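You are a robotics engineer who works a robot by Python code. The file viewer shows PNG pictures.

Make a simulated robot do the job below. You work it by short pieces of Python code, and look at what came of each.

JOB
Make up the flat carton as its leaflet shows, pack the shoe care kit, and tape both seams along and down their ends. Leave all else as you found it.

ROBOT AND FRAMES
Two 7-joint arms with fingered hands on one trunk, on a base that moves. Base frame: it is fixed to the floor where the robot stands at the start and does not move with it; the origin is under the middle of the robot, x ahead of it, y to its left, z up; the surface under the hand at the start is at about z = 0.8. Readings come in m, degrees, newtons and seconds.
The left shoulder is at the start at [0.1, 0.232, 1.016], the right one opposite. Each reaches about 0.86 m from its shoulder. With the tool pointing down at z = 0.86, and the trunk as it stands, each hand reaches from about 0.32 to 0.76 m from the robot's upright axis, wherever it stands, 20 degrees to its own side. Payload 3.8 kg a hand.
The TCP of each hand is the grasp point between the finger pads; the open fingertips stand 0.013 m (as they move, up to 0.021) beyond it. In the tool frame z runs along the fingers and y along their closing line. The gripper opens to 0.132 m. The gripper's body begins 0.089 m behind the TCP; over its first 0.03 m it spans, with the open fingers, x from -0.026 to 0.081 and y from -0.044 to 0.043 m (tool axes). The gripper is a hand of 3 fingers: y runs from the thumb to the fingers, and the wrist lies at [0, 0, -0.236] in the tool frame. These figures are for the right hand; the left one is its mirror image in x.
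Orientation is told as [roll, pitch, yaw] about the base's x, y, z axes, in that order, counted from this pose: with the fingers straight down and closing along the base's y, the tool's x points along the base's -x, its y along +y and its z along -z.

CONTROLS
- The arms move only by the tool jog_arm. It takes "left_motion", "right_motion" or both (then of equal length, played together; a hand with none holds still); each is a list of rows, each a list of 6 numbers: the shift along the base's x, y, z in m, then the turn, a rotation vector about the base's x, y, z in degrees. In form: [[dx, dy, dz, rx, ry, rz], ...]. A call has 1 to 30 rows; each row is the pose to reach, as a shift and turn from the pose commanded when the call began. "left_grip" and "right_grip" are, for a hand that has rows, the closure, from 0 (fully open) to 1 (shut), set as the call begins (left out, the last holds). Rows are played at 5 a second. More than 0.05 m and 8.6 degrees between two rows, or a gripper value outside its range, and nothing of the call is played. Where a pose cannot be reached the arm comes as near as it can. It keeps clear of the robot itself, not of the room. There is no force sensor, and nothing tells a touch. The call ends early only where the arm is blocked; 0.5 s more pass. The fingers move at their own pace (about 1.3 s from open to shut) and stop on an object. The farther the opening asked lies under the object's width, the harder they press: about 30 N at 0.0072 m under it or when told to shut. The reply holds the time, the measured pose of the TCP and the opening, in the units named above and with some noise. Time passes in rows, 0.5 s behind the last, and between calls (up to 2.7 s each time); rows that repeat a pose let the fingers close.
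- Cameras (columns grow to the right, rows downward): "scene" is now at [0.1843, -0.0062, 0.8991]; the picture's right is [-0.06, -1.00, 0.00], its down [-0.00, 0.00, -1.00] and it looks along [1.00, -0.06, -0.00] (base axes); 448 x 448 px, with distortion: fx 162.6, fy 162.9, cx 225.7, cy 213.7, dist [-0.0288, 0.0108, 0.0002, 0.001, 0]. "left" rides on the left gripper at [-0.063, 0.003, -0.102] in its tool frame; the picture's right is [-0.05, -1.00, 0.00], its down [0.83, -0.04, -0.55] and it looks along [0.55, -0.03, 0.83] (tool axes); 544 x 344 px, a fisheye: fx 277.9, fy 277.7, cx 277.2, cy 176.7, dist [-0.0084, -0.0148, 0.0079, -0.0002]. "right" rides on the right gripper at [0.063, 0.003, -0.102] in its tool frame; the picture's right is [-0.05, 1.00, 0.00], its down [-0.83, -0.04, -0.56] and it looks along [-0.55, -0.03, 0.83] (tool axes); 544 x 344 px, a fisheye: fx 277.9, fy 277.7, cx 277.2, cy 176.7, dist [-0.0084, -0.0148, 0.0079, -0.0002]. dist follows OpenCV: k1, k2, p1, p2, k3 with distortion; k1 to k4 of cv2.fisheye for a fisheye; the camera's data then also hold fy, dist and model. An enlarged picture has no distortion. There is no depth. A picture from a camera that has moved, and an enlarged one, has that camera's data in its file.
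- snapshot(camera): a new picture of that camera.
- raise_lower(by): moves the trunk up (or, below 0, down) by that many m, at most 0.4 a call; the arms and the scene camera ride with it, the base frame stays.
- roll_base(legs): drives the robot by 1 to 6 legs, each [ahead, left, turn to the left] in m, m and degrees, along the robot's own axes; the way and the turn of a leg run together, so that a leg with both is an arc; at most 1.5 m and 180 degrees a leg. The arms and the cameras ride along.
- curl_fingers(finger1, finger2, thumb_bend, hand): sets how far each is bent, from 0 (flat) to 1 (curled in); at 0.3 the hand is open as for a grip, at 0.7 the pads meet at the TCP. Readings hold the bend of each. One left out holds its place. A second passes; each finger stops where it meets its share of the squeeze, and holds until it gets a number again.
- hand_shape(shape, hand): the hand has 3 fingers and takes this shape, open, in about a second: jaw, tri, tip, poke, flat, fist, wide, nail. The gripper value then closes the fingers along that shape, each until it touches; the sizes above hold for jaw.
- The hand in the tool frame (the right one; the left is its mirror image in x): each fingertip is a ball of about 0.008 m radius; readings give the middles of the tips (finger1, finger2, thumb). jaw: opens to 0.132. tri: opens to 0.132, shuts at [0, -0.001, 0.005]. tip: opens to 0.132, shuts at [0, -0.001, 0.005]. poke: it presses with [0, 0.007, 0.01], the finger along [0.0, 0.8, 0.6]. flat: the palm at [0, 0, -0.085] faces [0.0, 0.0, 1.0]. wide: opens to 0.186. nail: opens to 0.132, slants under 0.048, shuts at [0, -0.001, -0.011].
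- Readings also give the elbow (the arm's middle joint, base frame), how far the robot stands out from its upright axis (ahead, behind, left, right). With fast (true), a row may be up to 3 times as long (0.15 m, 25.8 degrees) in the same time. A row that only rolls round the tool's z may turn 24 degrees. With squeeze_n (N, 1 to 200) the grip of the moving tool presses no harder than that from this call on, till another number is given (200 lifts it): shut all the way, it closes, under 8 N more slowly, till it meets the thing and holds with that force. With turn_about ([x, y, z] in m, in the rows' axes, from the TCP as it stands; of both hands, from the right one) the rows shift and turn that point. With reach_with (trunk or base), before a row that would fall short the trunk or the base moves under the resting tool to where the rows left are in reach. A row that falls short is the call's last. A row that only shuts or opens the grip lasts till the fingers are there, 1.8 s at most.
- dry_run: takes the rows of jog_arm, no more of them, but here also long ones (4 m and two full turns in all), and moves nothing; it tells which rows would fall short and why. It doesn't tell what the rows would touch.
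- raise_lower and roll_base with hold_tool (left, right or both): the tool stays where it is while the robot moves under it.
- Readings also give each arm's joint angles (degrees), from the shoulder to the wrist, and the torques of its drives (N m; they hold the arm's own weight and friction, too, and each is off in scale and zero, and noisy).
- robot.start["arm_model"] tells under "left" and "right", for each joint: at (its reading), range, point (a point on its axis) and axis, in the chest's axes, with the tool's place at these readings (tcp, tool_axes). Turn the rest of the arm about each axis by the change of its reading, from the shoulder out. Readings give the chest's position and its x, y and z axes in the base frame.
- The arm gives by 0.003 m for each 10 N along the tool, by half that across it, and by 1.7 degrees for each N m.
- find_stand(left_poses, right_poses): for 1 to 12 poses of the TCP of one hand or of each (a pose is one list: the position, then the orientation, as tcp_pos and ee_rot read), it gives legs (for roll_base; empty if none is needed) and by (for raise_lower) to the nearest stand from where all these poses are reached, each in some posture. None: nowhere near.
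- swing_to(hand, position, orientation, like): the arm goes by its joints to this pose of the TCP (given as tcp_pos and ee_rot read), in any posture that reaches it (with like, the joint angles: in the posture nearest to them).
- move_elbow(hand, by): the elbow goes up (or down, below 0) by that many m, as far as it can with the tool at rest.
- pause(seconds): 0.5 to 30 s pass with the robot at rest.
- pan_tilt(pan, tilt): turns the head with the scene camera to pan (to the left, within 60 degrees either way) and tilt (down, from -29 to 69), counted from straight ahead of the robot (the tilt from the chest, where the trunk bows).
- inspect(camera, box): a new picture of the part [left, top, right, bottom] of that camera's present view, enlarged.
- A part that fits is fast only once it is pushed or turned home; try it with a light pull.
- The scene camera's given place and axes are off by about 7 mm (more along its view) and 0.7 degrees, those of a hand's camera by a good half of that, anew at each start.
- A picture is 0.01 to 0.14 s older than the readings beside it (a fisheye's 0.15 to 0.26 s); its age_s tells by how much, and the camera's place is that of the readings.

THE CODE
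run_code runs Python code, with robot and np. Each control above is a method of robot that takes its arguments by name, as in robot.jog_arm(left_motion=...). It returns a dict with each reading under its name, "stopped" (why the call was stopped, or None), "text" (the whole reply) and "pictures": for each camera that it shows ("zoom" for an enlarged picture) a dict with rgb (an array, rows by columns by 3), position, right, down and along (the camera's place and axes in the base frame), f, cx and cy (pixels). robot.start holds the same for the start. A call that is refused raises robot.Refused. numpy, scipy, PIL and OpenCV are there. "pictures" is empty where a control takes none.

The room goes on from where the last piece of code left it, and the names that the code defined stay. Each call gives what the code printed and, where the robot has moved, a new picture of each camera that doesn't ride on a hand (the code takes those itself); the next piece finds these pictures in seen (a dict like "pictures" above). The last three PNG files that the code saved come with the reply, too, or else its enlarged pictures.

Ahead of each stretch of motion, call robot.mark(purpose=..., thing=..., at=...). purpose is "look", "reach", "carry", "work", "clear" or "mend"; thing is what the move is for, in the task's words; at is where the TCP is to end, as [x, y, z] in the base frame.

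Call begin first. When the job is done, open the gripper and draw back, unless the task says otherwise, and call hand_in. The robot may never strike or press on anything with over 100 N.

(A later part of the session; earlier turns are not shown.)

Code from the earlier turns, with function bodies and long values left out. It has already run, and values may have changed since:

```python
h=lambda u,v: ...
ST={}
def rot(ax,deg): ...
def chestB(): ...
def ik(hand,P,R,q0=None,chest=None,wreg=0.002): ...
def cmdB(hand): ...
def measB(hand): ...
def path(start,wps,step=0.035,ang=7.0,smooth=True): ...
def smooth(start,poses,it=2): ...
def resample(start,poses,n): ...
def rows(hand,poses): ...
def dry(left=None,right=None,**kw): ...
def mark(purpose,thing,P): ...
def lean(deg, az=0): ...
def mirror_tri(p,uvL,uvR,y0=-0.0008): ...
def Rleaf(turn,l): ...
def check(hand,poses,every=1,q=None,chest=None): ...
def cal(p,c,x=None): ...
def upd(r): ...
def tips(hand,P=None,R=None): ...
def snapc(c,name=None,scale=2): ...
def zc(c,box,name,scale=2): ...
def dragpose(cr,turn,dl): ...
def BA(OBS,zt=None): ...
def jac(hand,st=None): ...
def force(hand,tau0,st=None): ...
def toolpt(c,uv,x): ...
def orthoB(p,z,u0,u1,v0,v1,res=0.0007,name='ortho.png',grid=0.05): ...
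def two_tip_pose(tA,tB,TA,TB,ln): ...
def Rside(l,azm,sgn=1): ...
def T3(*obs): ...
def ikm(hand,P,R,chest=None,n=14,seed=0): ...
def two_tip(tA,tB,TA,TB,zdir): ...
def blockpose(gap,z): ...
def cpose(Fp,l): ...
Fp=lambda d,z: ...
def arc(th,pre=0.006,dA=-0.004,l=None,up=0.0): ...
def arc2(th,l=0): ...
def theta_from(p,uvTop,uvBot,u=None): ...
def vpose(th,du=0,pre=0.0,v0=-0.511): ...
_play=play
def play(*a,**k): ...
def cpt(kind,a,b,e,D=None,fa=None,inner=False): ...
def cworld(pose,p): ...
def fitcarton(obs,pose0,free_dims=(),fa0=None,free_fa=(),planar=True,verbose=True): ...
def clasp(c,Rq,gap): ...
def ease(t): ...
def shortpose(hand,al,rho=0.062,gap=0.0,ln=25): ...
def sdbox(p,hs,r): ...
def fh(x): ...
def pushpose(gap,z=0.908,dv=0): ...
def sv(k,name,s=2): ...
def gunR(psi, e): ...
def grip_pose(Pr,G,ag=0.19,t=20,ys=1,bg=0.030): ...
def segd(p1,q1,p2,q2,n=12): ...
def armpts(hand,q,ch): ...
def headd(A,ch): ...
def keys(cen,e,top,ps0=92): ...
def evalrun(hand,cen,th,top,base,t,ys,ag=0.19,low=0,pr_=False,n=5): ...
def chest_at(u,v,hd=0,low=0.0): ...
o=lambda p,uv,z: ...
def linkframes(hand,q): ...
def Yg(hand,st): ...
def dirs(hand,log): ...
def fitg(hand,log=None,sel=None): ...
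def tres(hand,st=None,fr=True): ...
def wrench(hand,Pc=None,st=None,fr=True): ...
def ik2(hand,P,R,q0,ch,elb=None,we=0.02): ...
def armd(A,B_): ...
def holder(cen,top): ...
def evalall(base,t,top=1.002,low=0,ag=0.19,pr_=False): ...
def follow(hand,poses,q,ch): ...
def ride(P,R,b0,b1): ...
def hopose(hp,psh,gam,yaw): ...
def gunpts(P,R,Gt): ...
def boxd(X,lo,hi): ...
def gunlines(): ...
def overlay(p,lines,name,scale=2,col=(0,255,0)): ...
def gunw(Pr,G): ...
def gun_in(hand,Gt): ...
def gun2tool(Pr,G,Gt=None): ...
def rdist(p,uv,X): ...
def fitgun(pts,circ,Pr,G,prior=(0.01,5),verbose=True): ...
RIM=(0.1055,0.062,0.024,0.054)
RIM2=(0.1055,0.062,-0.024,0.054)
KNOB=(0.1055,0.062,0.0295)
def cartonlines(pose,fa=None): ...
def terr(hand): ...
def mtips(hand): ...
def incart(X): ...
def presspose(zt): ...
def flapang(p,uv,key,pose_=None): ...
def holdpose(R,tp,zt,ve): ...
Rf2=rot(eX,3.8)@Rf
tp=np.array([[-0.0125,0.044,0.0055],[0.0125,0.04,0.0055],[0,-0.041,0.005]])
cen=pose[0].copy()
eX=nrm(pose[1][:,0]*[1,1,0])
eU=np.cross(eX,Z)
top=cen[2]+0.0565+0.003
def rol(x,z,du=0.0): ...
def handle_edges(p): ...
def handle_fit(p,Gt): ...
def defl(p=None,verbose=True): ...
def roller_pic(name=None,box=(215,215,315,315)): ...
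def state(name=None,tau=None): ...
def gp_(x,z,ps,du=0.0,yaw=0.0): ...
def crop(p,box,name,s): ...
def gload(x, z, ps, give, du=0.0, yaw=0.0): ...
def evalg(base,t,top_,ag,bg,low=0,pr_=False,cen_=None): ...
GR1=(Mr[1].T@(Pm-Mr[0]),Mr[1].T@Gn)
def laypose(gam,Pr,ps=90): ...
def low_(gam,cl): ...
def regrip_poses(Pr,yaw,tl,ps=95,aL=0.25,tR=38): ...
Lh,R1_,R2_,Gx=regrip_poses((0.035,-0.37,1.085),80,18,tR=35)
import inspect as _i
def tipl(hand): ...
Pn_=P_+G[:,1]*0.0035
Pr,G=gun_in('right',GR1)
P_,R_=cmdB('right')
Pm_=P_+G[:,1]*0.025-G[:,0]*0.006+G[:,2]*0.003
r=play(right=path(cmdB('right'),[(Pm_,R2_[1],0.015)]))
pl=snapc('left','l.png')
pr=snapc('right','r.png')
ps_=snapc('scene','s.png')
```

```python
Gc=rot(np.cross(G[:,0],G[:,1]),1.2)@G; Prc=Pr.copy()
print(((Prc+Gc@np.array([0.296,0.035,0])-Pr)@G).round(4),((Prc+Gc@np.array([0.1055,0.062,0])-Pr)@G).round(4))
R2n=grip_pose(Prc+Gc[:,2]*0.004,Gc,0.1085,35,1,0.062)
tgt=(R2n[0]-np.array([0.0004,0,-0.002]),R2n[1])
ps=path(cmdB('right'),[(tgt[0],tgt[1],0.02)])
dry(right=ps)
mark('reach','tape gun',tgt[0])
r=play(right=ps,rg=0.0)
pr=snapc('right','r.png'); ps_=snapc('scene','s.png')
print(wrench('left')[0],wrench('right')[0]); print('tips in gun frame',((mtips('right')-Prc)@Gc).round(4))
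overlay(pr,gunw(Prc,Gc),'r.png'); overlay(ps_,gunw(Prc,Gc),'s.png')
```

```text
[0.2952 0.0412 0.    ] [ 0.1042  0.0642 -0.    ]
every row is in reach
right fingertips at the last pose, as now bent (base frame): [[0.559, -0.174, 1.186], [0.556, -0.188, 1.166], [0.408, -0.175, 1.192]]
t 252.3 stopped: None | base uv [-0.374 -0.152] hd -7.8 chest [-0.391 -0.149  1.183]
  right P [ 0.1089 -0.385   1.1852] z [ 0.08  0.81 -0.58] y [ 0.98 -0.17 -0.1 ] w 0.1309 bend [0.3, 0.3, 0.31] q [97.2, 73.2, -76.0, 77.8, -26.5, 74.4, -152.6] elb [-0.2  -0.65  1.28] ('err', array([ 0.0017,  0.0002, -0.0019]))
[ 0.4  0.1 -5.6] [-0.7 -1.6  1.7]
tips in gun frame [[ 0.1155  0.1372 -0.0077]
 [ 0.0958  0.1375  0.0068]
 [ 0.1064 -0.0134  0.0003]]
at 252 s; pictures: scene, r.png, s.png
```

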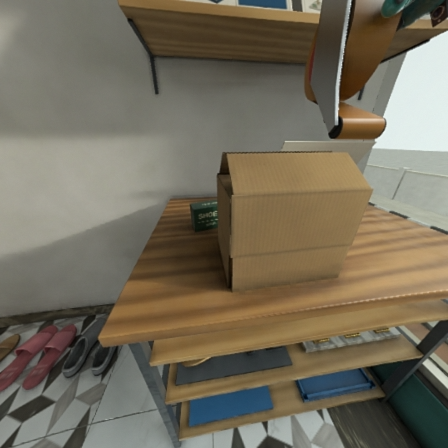

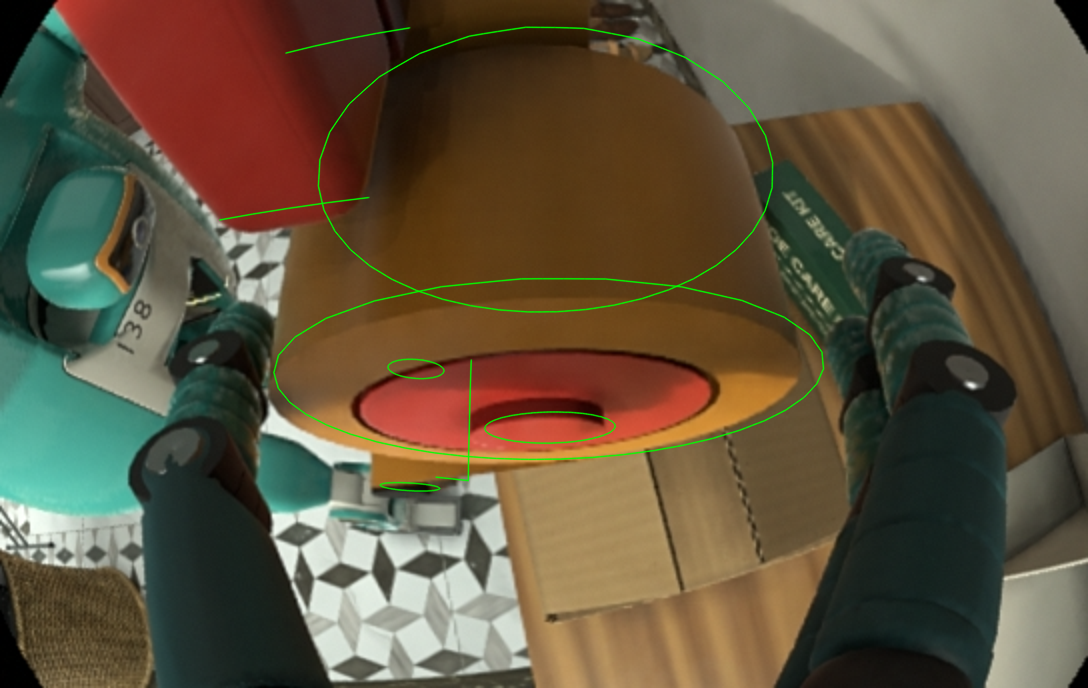

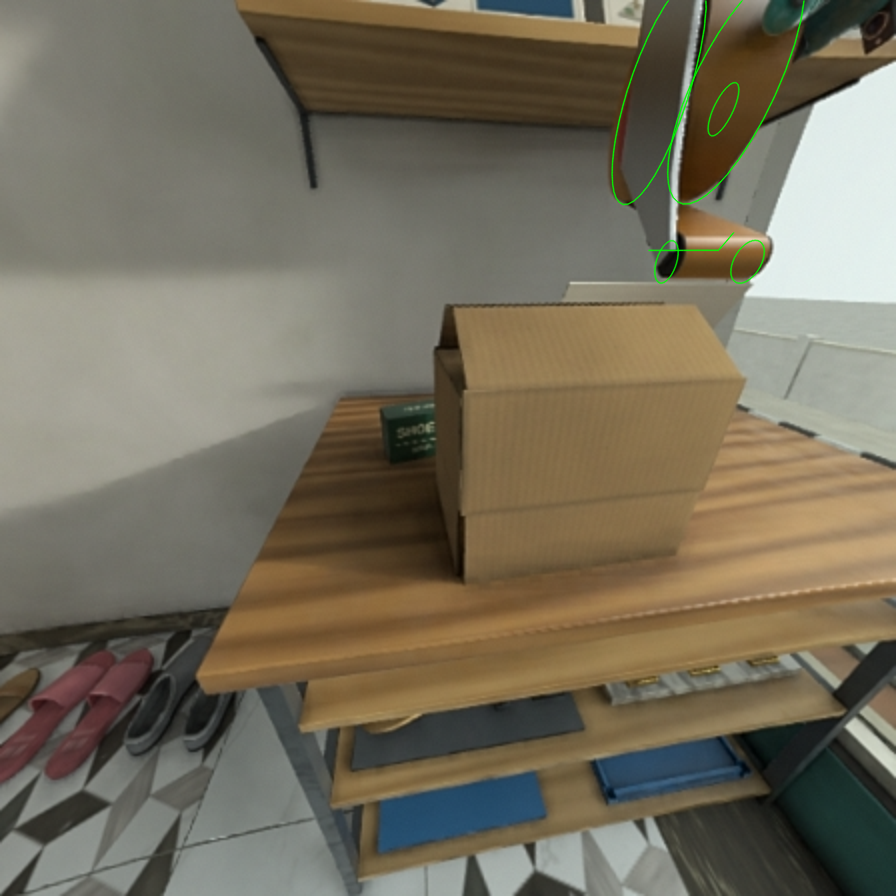

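```python
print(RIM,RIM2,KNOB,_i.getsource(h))
pz=zc('right',[122,110,422,250],'rz.png')
print(pz['rgb'].shape)
```

```text
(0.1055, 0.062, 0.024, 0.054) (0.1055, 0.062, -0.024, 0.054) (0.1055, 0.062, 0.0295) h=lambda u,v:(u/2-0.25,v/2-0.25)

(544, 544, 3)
at 252 s; pictures: rz.png
```

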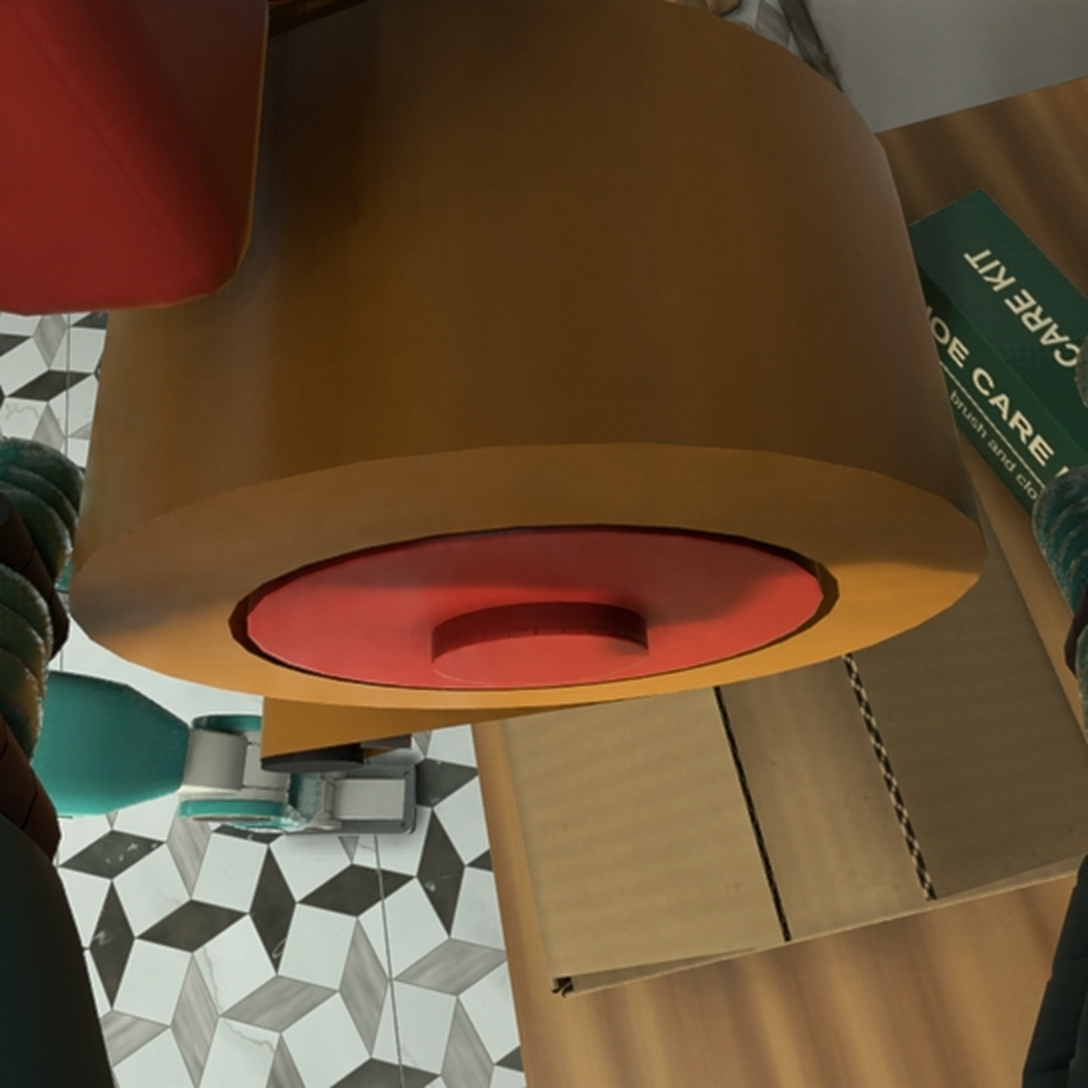

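```python
rim=[h(*x) for x in [(69,600),(100,548),(230,490),(400,452),(620,443),(830,462),(960,508),(986,555),(940,612),(800,665),(600,703),(400,707),(230,691),(110,652)]]
rim2=[h(*x) for x in [(700,8),(780,42),(845,95),(880,145)]]
P3,G3=fitgun([(pz,h(540,659),KNOB)],[(pz,rim,RIM),(pz,rim2,RIM2),(pz,[h(262,765),h(310,771),h(362,762)],(0,0,0.025,0.012))],Prc,Gc,prior=(0.005,2))
print('tips',((mtips('right')-P3)@G3).round(4), 'tcp',((measB('right')[0]-P3)@G3).round(4))
overlay(pz,gunw(P3,G3),'rz.png')
```

```text
roller [ 0.0301 -0.2952  1.1485] shift [-0.0061  0.0737  0.0647] rot [30.5 -5.1 -3. ] res [6.1 1.2 0.6 0.1 0.6 0.7 0.5 0.1 0.8 1.6 2.  0.5 0.6 1.5 1.9 2.2 0.6 2.
 4.4 0.3 0.8 0.3]
tips [[0.0791 0.1623 0.0277]
 [0.0697 0.1626 0.0503]
 [0.0744 0.0117 0.0387]] tcp [0.0786 0.0883 0.0406]
at 252 s; pictures: rz.png
```

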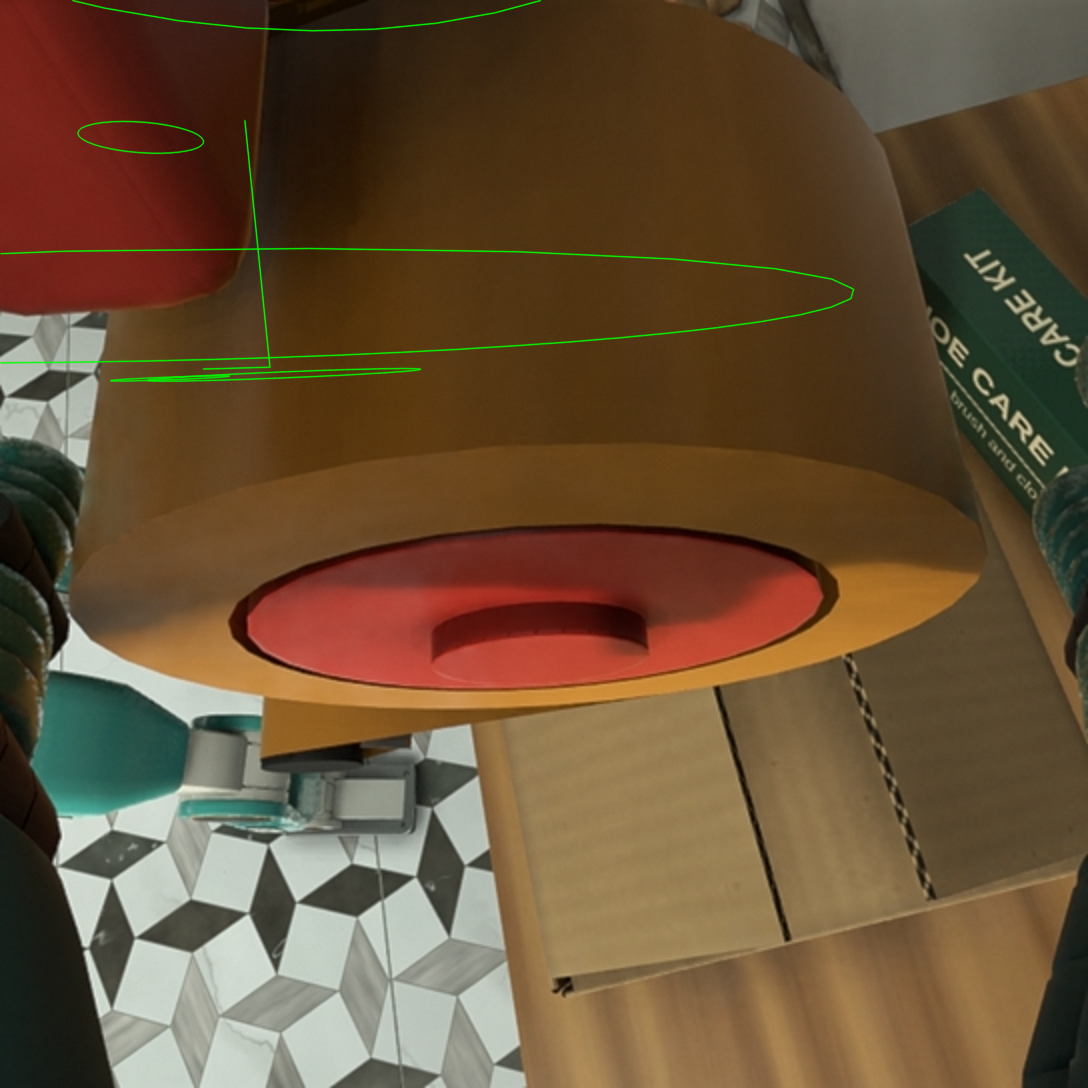

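```python
rim=[(69,600),(100,548),(230,490),(400,452),(620,443),(830,462),(960,508),(986,555),(940,612),(800,665),(600,703),(400,707),(230,691),(110,652)]
rim2=[(700,8),(780,42),(845,95),(880,145)]
P3,G3=fitgun([(pz,(540,659),KNOB)],[(pz,rim,RIM),(pz,rim2,RIM2),(pz,[(262,765),(310,771),(362,762)],(0,0,0.025,0.012))],Prc,Gc,prior=(0.005,2))
print('tips',((mtips('right')-P3)@G3).round(4), 'tcp',((measB('right')[0]-P3)@G3).round(4))
overlay(pz,gunw(P3,G3),'rz.png')
```

```text
roller [ 0.0309 -0.3705  1.0816] shift [-0.0053 -0.0016 -0.0021] rot [0.6 0.5 2.2] res [1.7 0.1 0.2 0.2 0.  0.2 0.2 0.  0.  0.1 0.2 0.3 0.1 0.3 0.2 0.  0.1 0.
 0.1 0.2 0.3 0.2]
tips [[ 0.1195  0.141  -0.0051]
 [ 0.0998  0.1409  0.0095]
 [ 0.109  -0.0096 -0.003 ]] tcp [0.112  0.0668 0.0033]
at 252 s; pictures: rz.png
```

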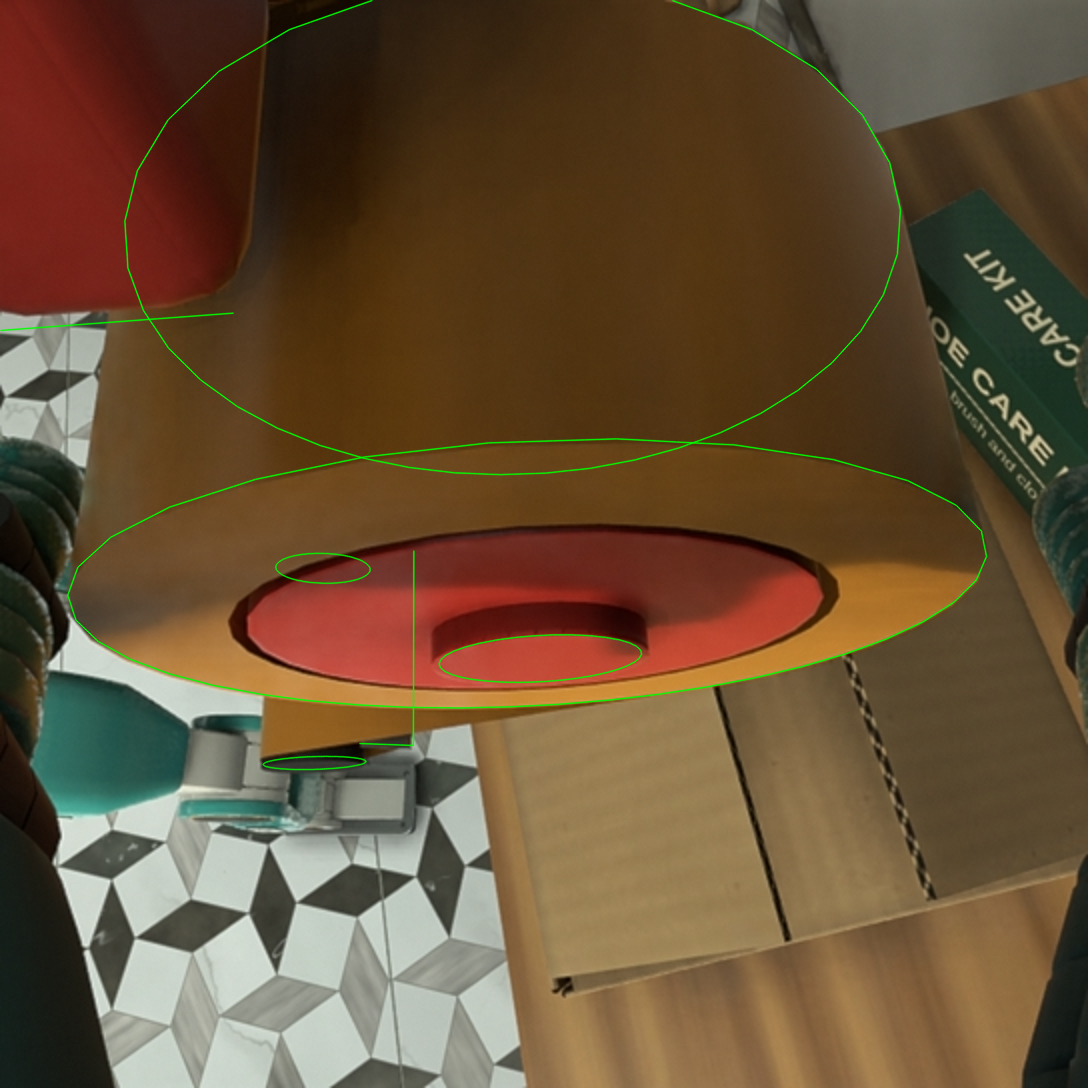

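```python
R2n=grip_pose(P3+G3[:,2]*0.004,G3,0.1085,35,1,0.063)
tgt=(R2n[0]-terr('right'),R2n[1])
mark('reach','tape gun',tgt[0])
r=play(right=[tgt])
r=play(right=[tgt],rg=1.0,squeeze_n=200)
print(ST['right_fingertips'])
pr=snapc('right','r.png'); pl=snapc('left','l.png')
print(wrench('left')[0],wrench('right')[0]); print('tips in gun frame',((mtips('right')-P3)@G3).round(4))
overlay(pr,gunw(P3,G3),'r.png')
```

```text
t 252.9 stopped: None | base uv [-0.374 -0.152] hd -7.8 chest [-0.391 -0.149  1.183]
  right P [ 0.1032 -0.3855  1.1809] z [ 0.05  0.82 -0.57] y [ 0.98 -0.13 -0.11] w 0.1309 bend [0.3, 0.3, 0.31] q [96.4, 72.7, -75.6, 76.9, -25.6, 76.4, -154.3] elb [-0.2  -0.64  1.27] ('err', array([ 0.0002, -0.0002, -0.0032]))
t 254.6 stopped: None | base uv [-0.374 -0.152] hd -7.8 chest [-0.391 -0.149  1.183]
  right P [ 0.1032 -0.3852  1.181 ] z [ 0.05  0.82 -0.57] y [ 0.98 -0.13 -0.11] w 0.1006 bend [0.4, 0.4, 0.39] q [96.5, 72.6, -75.6, 76.9, -25.6, 76.4, -154.3] elb [-0.2  -0.64  1.27] ('err', array([ 0.0002,  0.0001, -0.0031]))
[[0.0122, 0.0576, 0.0049], [-0.0122, 0.0567, 0.0051], [0.0001, -0.0592, 0.0047]]
[ 0.7  0.2 -5.3] [-1.2 -1.3  1.4]
tips in gun frame [[ 0.1146  0.1192 -0.0069]
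 [ 0.0945  0.1184  0.0069]
 [ 0.1043  0.0025  0.0005]]
at 255 s; pictures: scene, l.png, r.png
```

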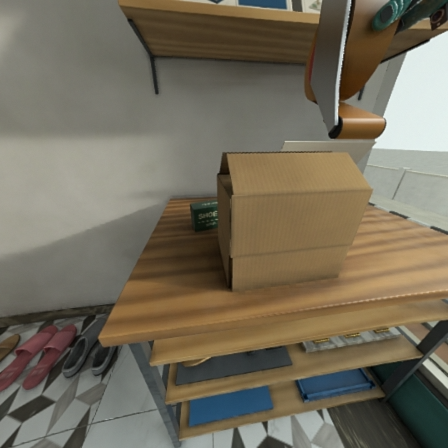

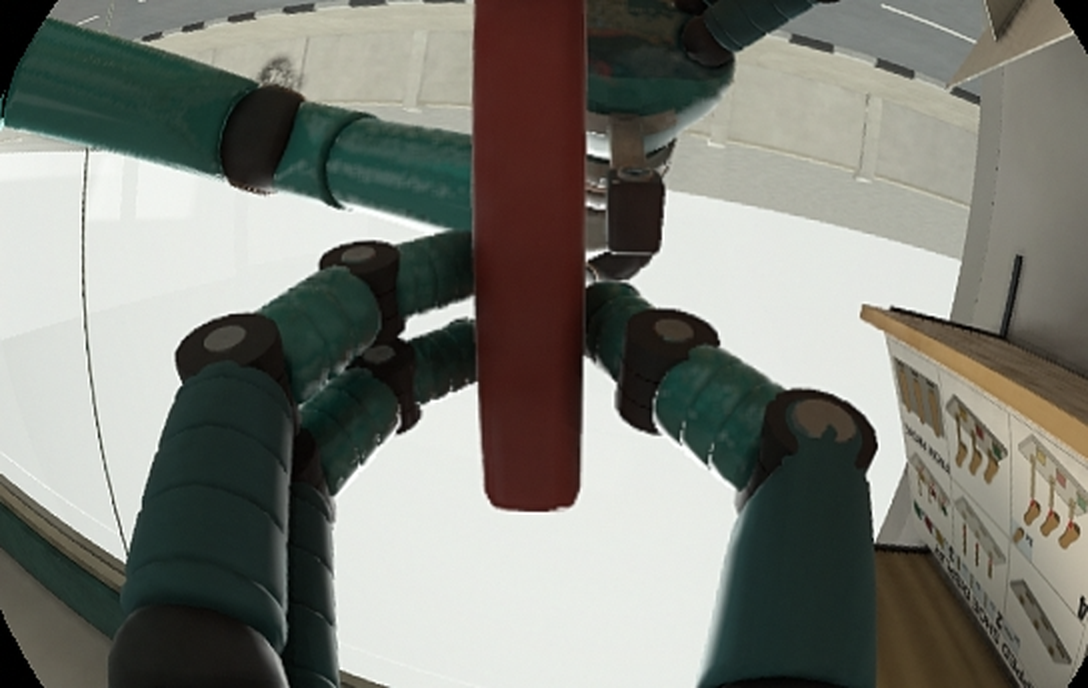

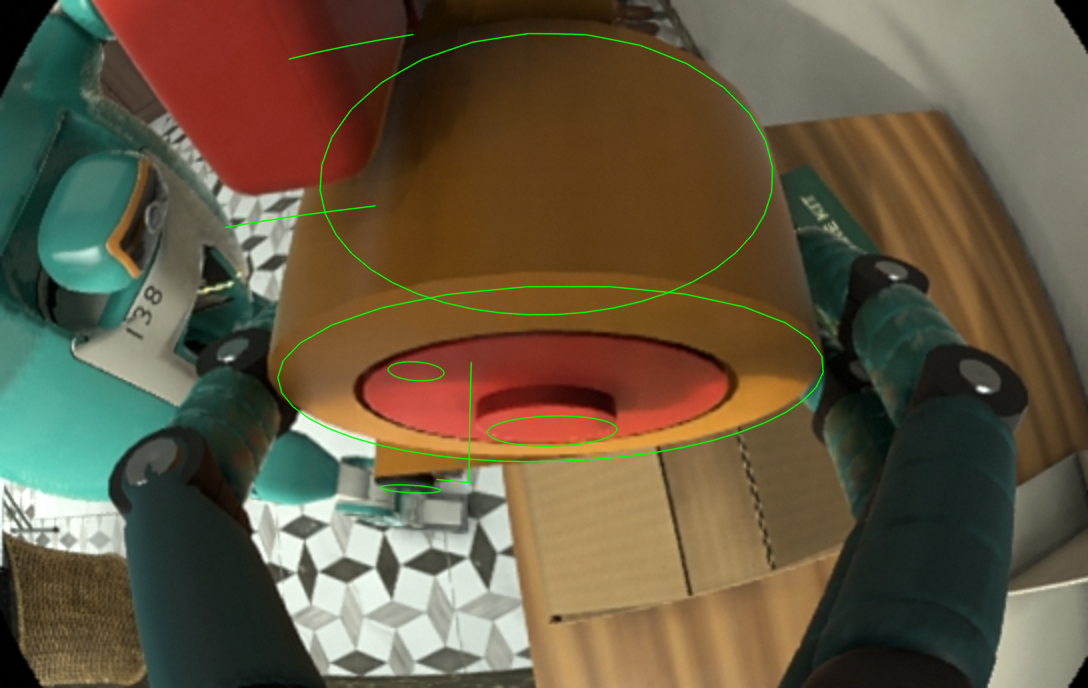

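```python
pz=zc('right',[122,110,422,250],'rz.png')
print(Rf2.round(3), eU.round(3), eX.round(3), top, cen)
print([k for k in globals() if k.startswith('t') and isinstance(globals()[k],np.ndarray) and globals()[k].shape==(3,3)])
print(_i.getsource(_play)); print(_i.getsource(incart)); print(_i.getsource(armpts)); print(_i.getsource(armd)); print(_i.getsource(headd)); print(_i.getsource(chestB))
```

```text
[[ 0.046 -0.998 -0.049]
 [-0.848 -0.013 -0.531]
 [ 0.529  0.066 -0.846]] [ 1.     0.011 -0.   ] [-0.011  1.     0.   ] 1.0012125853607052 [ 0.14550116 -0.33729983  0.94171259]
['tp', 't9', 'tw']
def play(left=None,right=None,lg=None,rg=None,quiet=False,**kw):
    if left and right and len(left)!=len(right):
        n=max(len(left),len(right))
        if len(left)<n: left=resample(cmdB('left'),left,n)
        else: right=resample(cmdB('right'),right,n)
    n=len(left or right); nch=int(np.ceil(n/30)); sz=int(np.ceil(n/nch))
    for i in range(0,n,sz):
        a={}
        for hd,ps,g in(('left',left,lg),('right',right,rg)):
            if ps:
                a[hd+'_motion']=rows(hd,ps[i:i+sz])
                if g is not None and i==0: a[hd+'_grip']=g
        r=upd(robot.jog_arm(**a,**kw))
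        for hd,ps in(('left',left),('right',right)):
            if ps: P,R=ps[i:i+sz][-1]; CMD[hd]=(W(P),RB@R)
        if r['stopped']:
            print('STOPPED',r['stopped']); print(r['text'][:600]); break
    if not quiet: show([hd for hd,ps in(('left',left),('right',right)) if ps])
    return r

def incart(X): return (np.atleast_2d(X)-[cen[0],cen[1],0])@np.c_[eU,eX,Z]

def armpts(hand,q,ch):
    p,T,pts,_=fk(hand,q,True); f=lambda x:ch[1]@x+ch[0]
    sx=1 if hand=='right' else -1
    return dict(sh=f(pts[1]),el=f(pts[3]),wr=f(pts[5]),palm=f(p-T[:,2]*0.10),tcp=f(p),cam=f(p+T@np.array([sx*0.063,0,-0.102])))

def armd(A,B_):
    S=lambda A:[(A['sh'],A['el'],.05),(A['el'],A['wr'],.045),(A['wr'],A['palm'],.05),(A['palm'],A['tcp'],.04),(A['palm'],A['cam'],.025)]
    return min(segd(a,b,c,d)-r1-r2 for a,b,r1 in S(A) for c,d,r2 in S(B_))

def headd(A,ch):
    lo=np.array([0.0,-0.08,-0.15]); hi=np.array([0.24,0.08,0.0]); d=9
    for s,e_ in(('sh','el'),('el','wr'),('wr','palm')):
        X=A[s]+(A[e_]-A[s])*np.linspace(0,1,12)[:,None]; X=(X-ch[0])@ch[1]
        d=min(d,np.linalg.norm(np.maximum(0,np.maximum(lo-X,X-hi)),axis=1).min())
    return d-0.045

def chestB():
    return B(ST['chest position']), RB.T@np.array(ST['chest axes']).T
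at 255 s; pictures: rz.png
```

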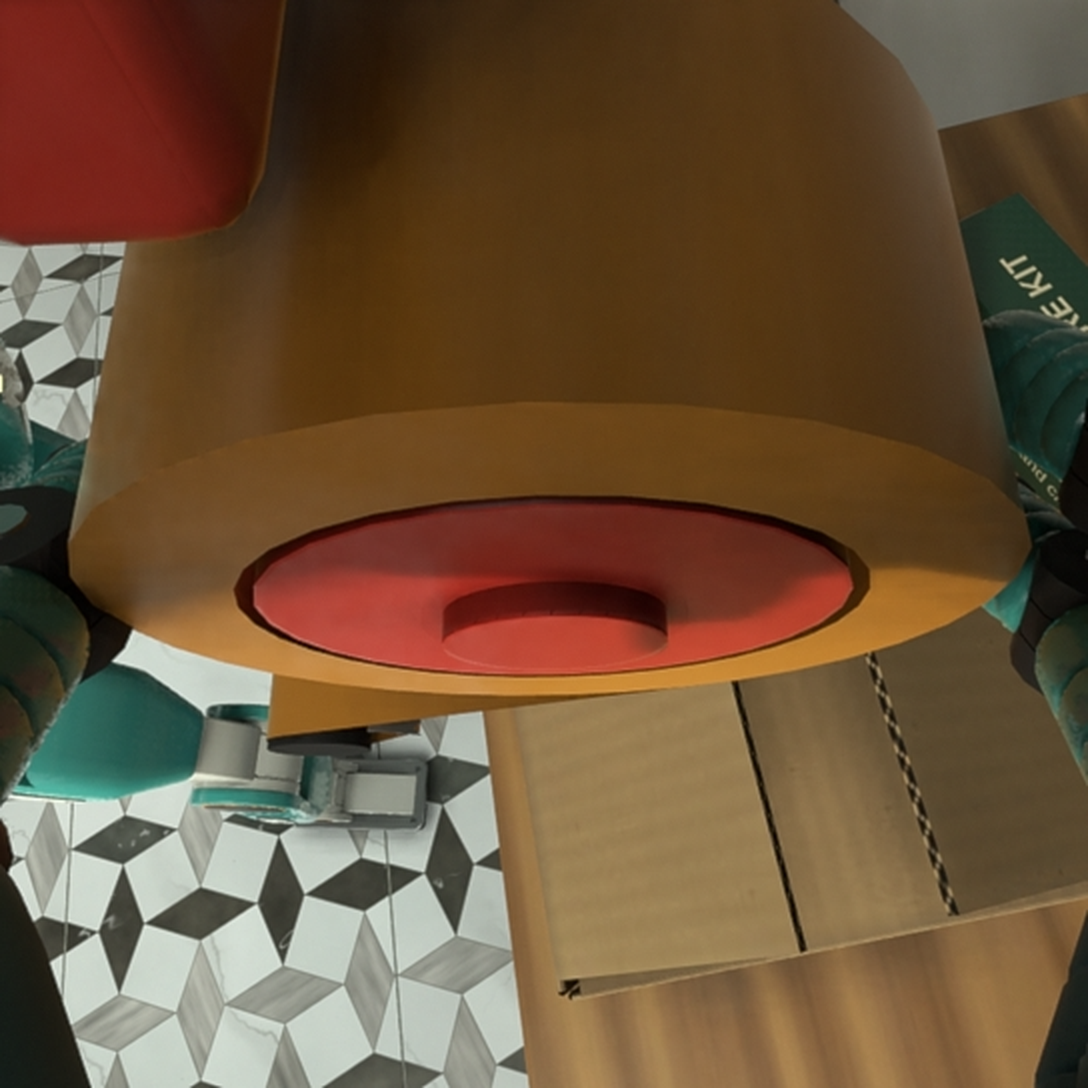

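```python
rim=[(69,560),(110,498),(240,443),(400,411),(590,401),(790,418),(945,458),(1020,505),(1031,545),(990,603),(850,656),(640,689),(430,693),(250,675),(120,620)]
rim2=[(842,8),(895,55),(930,108)]
P3,G3=fitgun([(pz,(555,642),KNOB)],[(pz,rim,RIM),(pz,rim2,RIM2),(pz,[(269,745),(318,755),(369,745)],(0,0,0.025,0.012))],P3,G3,prior=(0.005,2))
print('tips',((mtips('right')-P3)@G3).round(4), 'tcp',((measB('right')[0]-P3)@G3).round(4))
Pm,Rm=measB('right'); GR=(Rm.T@(P3-Pm),Rm.T@G3); GR0=GR; print(GR)
ER=np.array([0,0,-0.003])
print(tp)
# tips for grip 0.72
tp72=np.array([[-0.012,0.034,0.005],[0.012,0.034,0.005],[0,-0.035,0.004]])
Lhold=holdpose(Rf2,tp72,1.009,0.056); print(Lhold[0])
PL,RL=cmdB('left'); PR,RR=cmdB('right')
Lp=path((PL,RL),[(PL-RL[:,2]*0.05,RL,0.03),(Lhold[0]+np.array([0,0.03,0.16]),Rf2,0.045),(Lhold[0]+np.array([0,0,0.085]),Rf2,0.04)])
Lp=smooth((PL,RL),Lp,1)
Rh=gp_(-0.124-0.012-0.035,1.075,95,0,1.3); Rs=gp_(-0.124-0.012-0.02,0.948,95,0,1.3)
Rp=path((PR,RR),[(PR+G3[:,2]*0.02,RR,0.02),(Rh[0],Rh[1],0.045),(Rs[0],Rs[1],0.04)])
Rp=smooth((PR,RR),Rp,1)
print(len(Lp),len(Rp))
n=max(len(Lp),len(Rp)); Lp=resample((PL,RL),Lp,n) if len(Lp)<n else Lp; Rp=resample((PR,RR),Rp,n) if len(Rp)<n else Rp
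dry(left=Lp,right=Rp)
ch=chestB(); qL=ST['left_joint angles']; qR=ST['right_joint angles']
for a_,b_ in zip(Lp,Rp):
    sL=ik2('left',*a_,qL,ch); sR=ik2('right',*b_,qR,ch); qL,qR=sL['q'],sR['q']
    gp=gunpts(*b_,GR); 
    print(a_[0].round(3),b_[0].round(3),qR,sR['m'],sL['m'],'armd %.3f'%armd(sL['A'],sR['A']),'roller',incart(b_[0]+b_[1]@GR[0])[0].round(3),'gun-Ltcp %.3f'%np.linalg.norm(gp-a_[0],axis=1).min())
```

```text
roller [ 0.0305 -0.3692  1.0843] shift [-0.0004  0.0013  0.0026] rot [0.3 0.1 0.1] res [1.8 0.  0.1 0.1 0.1 0.1 0.2 0.2 0.  0.  0.4 0.  0.1 0.1 0.6 0.1 0.  0.1
 0.1 0.2 0.2 0. ]
tips [[ 0.1124  0.1198 -0.006 ]
 [ 0.0924  0.1191  0.008 ]
 [ 0.1018  0.0031  0.0013]] tcp [0.1049 0.0623 0.0052]
(array([-0.08222757, -0.0630273 ,  0.06457876]), array([[ 0.81631069, -0.00639038, -0.57757772],
       [ 0.00706333,  0.99997447, -0.00108096],
       [-0.57756988,  0.00319722, -0.81633498]]))
[[-0.0125  0.044   0.0055]
 [ 0.0125  0.04    0.0055]
 [ 0.     -0.041   0.005 ]]
[ 0.14489979 -0.28400696  1.01601349]
11 17
every row is in reach
left fingertips at the last pose, as now bent (base frame): [[0.489, -0.07, 1.098], [0.493, -0.091, 1.11], [0.523, -0.075, 1.103]]
right fingertips at the last pose, as now bent (base frame): [[0.564, -0.411, 1.052], [0.55, -0.411, 1.032], [0.538, -0.296, 1.051]]
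[ 0.103 -0.361  1.333] [ 0.102 -0.404  1.184] [  79.   68.  -45.   76.  -43.   85. -143.] 29 41 armd 0.035 roller [-0.117 -0.047  1.087] gun-Ltcp 0.023
[ 0.106 -0.347  1.335] [ 0.104 -0.42   1.183] [  74.   68.  -36.   78.  -48.   84. -138.] 31 44 armd 0.064 roller [-0.113 -0.057  1.087] gun-Ltcp 0.050
[ 0.109 -0.334  1.334] [ 0.108 -0.434  1.183] [  70.   70.  -32.   82.  -52.   81. -132.] 34 45 armd 0.090 roller [-0.106 -0.064  1.086] gun-Ltcp 0.074
[ 0.113 -0.324  1.323] [ 0.111 -0.449  1.182] [  66.   73.  -28.   85.  -55.   77. -127.] 38 46 armd 0.108 roller [-0.098 -0.071  1.085] gun-Ltcp 0.097
[ 0.117 -0.314  1.309] [ 0.115 -0.463  1.182] [  63.   75.  -26.   89.  -58.   73. -122.] 42 46 armd 0.116 roller [-0.089 -0.079  1.084] gun-Ltcp 0.108
[ 0.12  -0.306  1.291] [ 0.119 -0.478  1.181] [  60.   78.  -25.   92.  -61.   68. -116.] 47 46 armd 0.124 roller [-0.079 -0.087  1.084] gun-Ltcp 0.121
[ 0.124 -0.298  1.273] [ 0.122 -0.492  1.18 ] [  58.   81.  -24.   95.  -65.   64. -110.] 49 46 armd 0.135 roller [-0.069 -0.097  1.083] gun-Ltcp 0.139
[ 0.128 -0.29   1.255] [ 0.126 -0.507  1.18 ] [  57.   84.  -24.   98.  -68.   59. -103.] 46 46 armd 0.150 roller [-0.059 -0.107  1.082] gun-Ltcp 0.161
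[ 0.132 -0.282  1.237] [ 0.13  -0.521  1.179] [ 56.  86. -26. 101. -73.  55. -95.] 43 45 armd 0.167 roller [-0.047 -0.118  1.081] gun-Ltcp 0.184
[ 0.136 -0.273  1.219] [ 0.133 -0.536  1.179] [ 57.  89. -28. 103. -79.  52. -86.] 41 45 armd 0.186 roller [-0.036 -0.13   1.08 ] gun-Ltcp 0.203
[ 0.139 -0.266  1.201] [ 0.137 -0.551  1.178] [ 58.  91. -30. 105. -85.  51. -77.] 39 44 armd 0.206 roller [-0.024 -0.142  1.08 ] gun-Ltcp 0.225
[ 0.142 -0.261  1.183] [ 0.141 -0.565  1.178] [ 60.  92. -33. 107. -93.  51. -67.] 37 44 armd 0.224 roller [-0.012 -0.156  1.079] gun-Ltcp 0.240
[ 0.144 -0.261  1.166] [ 0.144 -0.575  1.169] [ 61.  92. -36. 108. -99.  50. -58.] 36 45 armd 0.234 roller [-0.003 -0.166  1.07 ] gun-Ltcp 0.249
[ 0.145 -0.265  1.15 ] [ 0.145 -0.576  1.145] [  60.   92.  -39.  110. -104.   48.  -53.] 34 46 armd 0.231 roller [ 0.    -0.167  1.046] gun-Ltcp 0.251
[ 0.145 -0.271  1.133] [ 0.144 -0.572  1.114] [  57.   92.  -41.  112. -109.   44.  -49.] 32 47 armd 0.222 roller [ 0.    -0.164  1.015] gun-Ltcp 0.248
[ 0.145 -0.278  1.117] [ 0.144 -0.568  1.082] [  54.   91.  -42.  113. -115.   42.  -46.] 31 49 armd 0.213 roller [-0.    -0.16   0.983] gun-Ltcp 0.240
[ 0.145 -0.284  1.101] [ 0.144 -0.565  1.05 ] [  48.   88.  -40.  114. -121.   41.  -43.] 30 50 armd 0.205 roller [-0.    -0.156  0.951] gun-Ltcp 0.232
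at 255 s; pictures: scene
```

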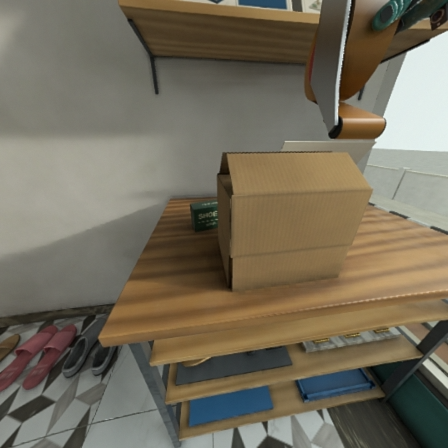

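```python
mark('clear','tape gun',Lp[2][0])
r=play(left=[cmdB('left')],lg=0.72)
mark('carry','tape gun',Rp[-1][0])
r=play(left=Lp,right=Rp)
print(ST['left_fingertips'],ST['right_fingertips'])
pz=zc('right',[122,110,422,250],'rz.png'); pl=snapc('left','l.png'); ps_=snapc('scene','s.png')
Pr,G=gun_in('right',GR)
overlay(pz,gunw(Pr,G),'rz.png'); overlay(pl,gunw(Pr,G),'l.png'); overlay(ps_,gunw(Pr,G),'s.png')
print(incart(Pr).round(4),wrench('left')[0],wrench('right')[0])
```

```text
t 255.9 stopped: None | base uv [-0.374 -0.152] hd -7.8 chest [-0.391 -0.149  1.183]
  left P [ 0.0962 -0.376   1.3334] z [-0.19 -0.93 -0.31] y [-0.98  0.17  0.08] w 0.0519 bend [0.55, 0.55, 0.54] q [93.2, 13.4, -10.6, 64.7, -88.2, 80.4, 65.1] elb [-0.   -0.    1.19] ('err', array([-0.0036,  0.0005,  0.0057]))
t 260.3 stopped: None | base uv [-0.374 -0.152] hd -7.8 chest [-0.391 -0.148  1.184]
  left P [ 0.1428 -0.2839  1.1071] z [-0.05 -0.53 -0.85] y [-1.   -0.01  0.06] w 0.0523 bend [0.55, 0.55, 0.54] q [84.9, 22.9, -32.5, 70.8, -98.0, 94.4, 68.1] elb [0.   0.05 1.16] ('err', array([-0.0021,  0.0001,  0.0061]))
  right P [ 0.1453 -0.5658  1.0502] z [ 0.81  0.08 -0.58] y [ 0.04 -1.   -0.08] w 0.0974 bend [0.4, 0.4, 0.41] q [92.7, 93.8, -95.8, 113.9, -127.0, 26.4, -27.4] elb [-0.31 -0.7   1.28] ('err', array([ 0.0009, -0.0012,  0.0002]))
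[[-0.012, 0.0347, 0.0045], [0.0116, 0.0343, 0.0054], [0.0002, -0.0346, 0.0045]] [[0.0122, 0.0576, 0.0049], [-0.0121, 0.0574, 0.0053], [-0.0005, -0.0585, 0.004]]
[[-2.000e-04 -1.574e-01  9.510e-01]] [-0.1 -0.3 -1.6] [-0.9 -0.2 -3.5]
at 260 s; pictures: scene, rz.png, l.png, s.png
```

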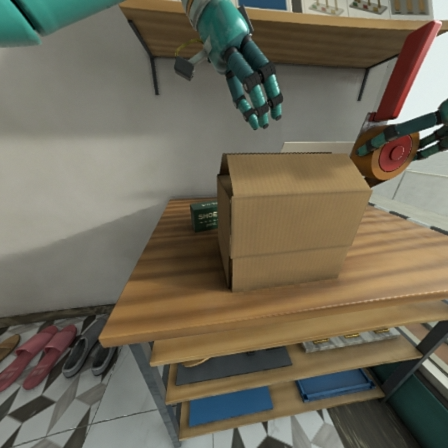

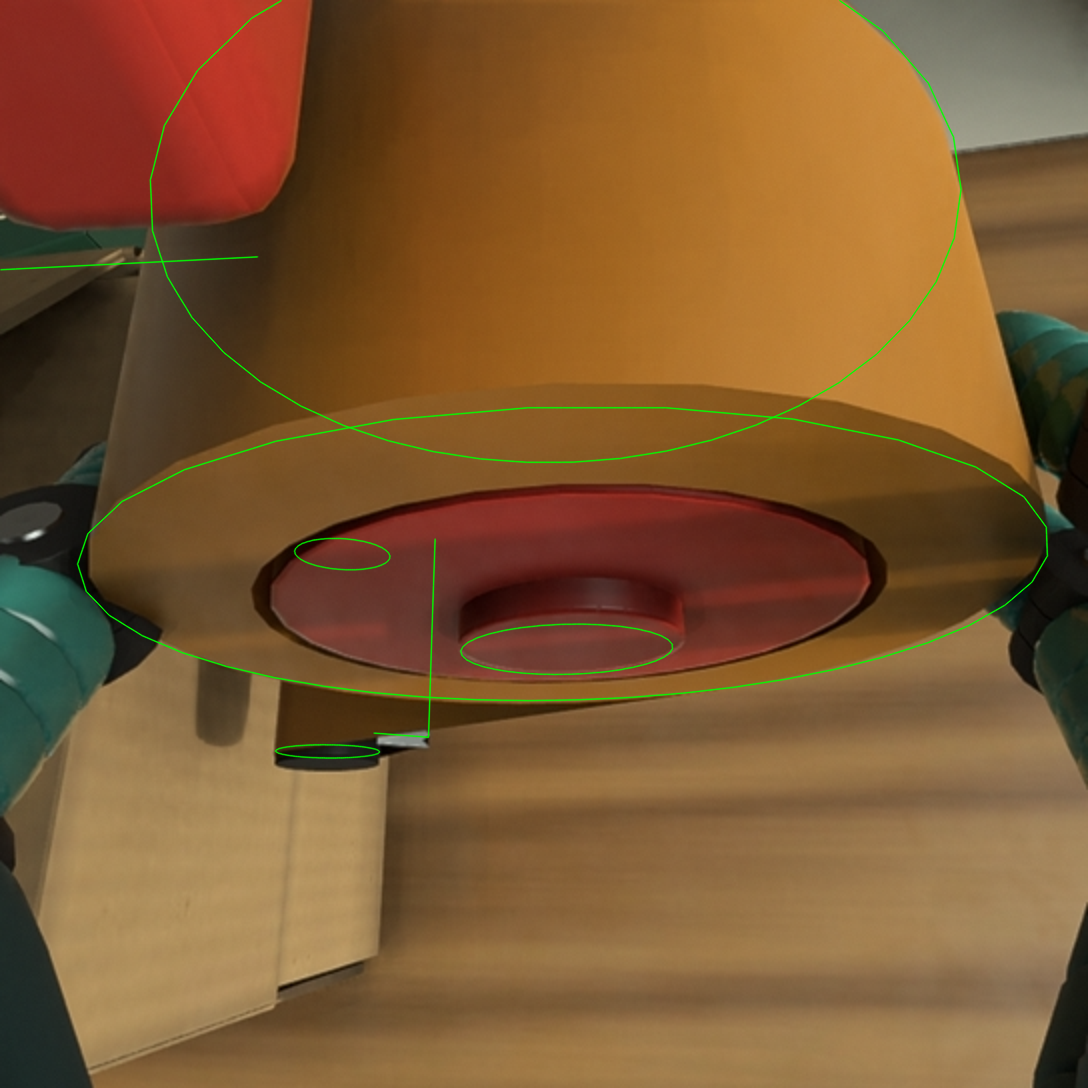

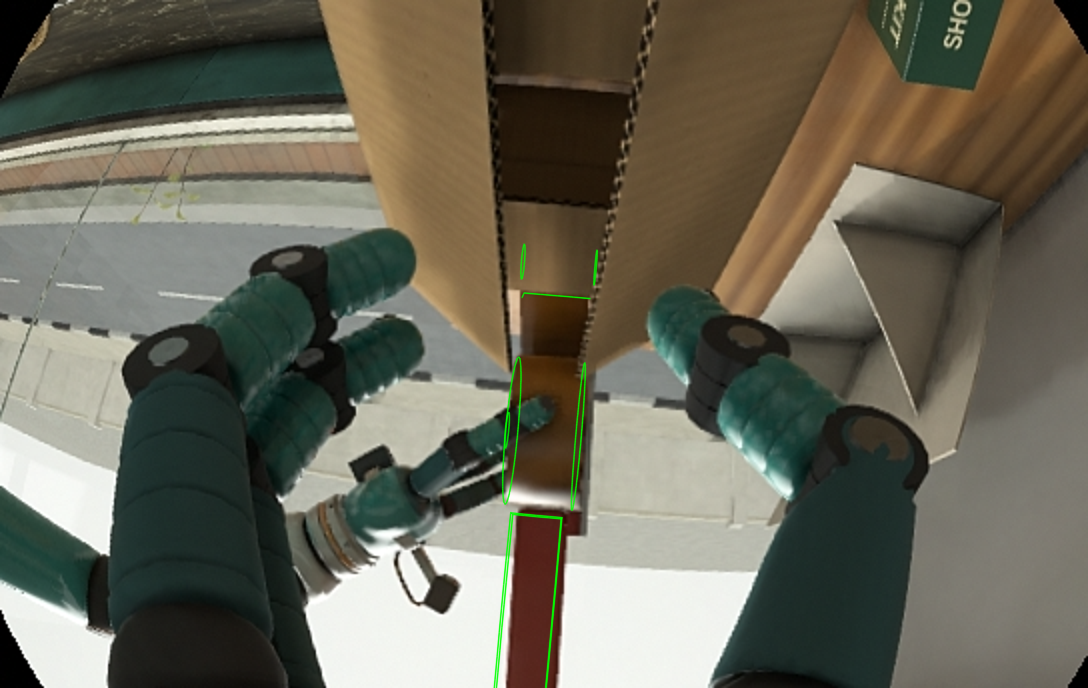

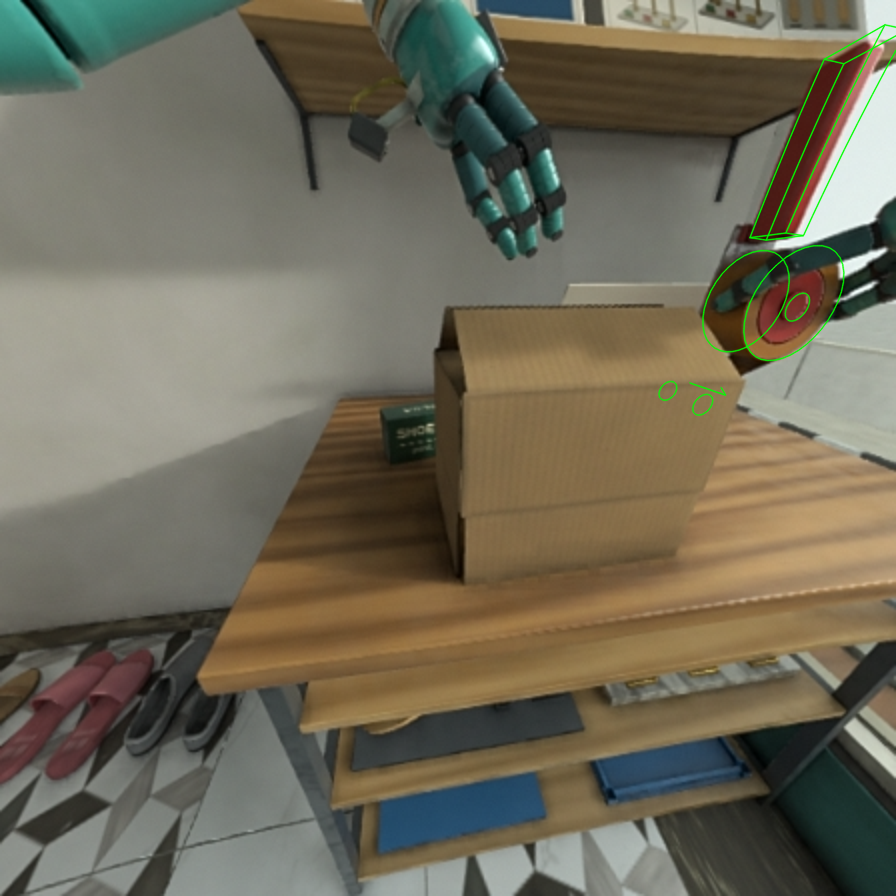

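```python
pz=zc('right',[122,110,422,250],'rz.png'); plz=zc('left',[215,130,335,344],'lz.png'); psz=zc('scene',[330,10,448,200],'sz.png')
```

```text
at 260 s; pictures: rz.png, lz.png, sz.png
```

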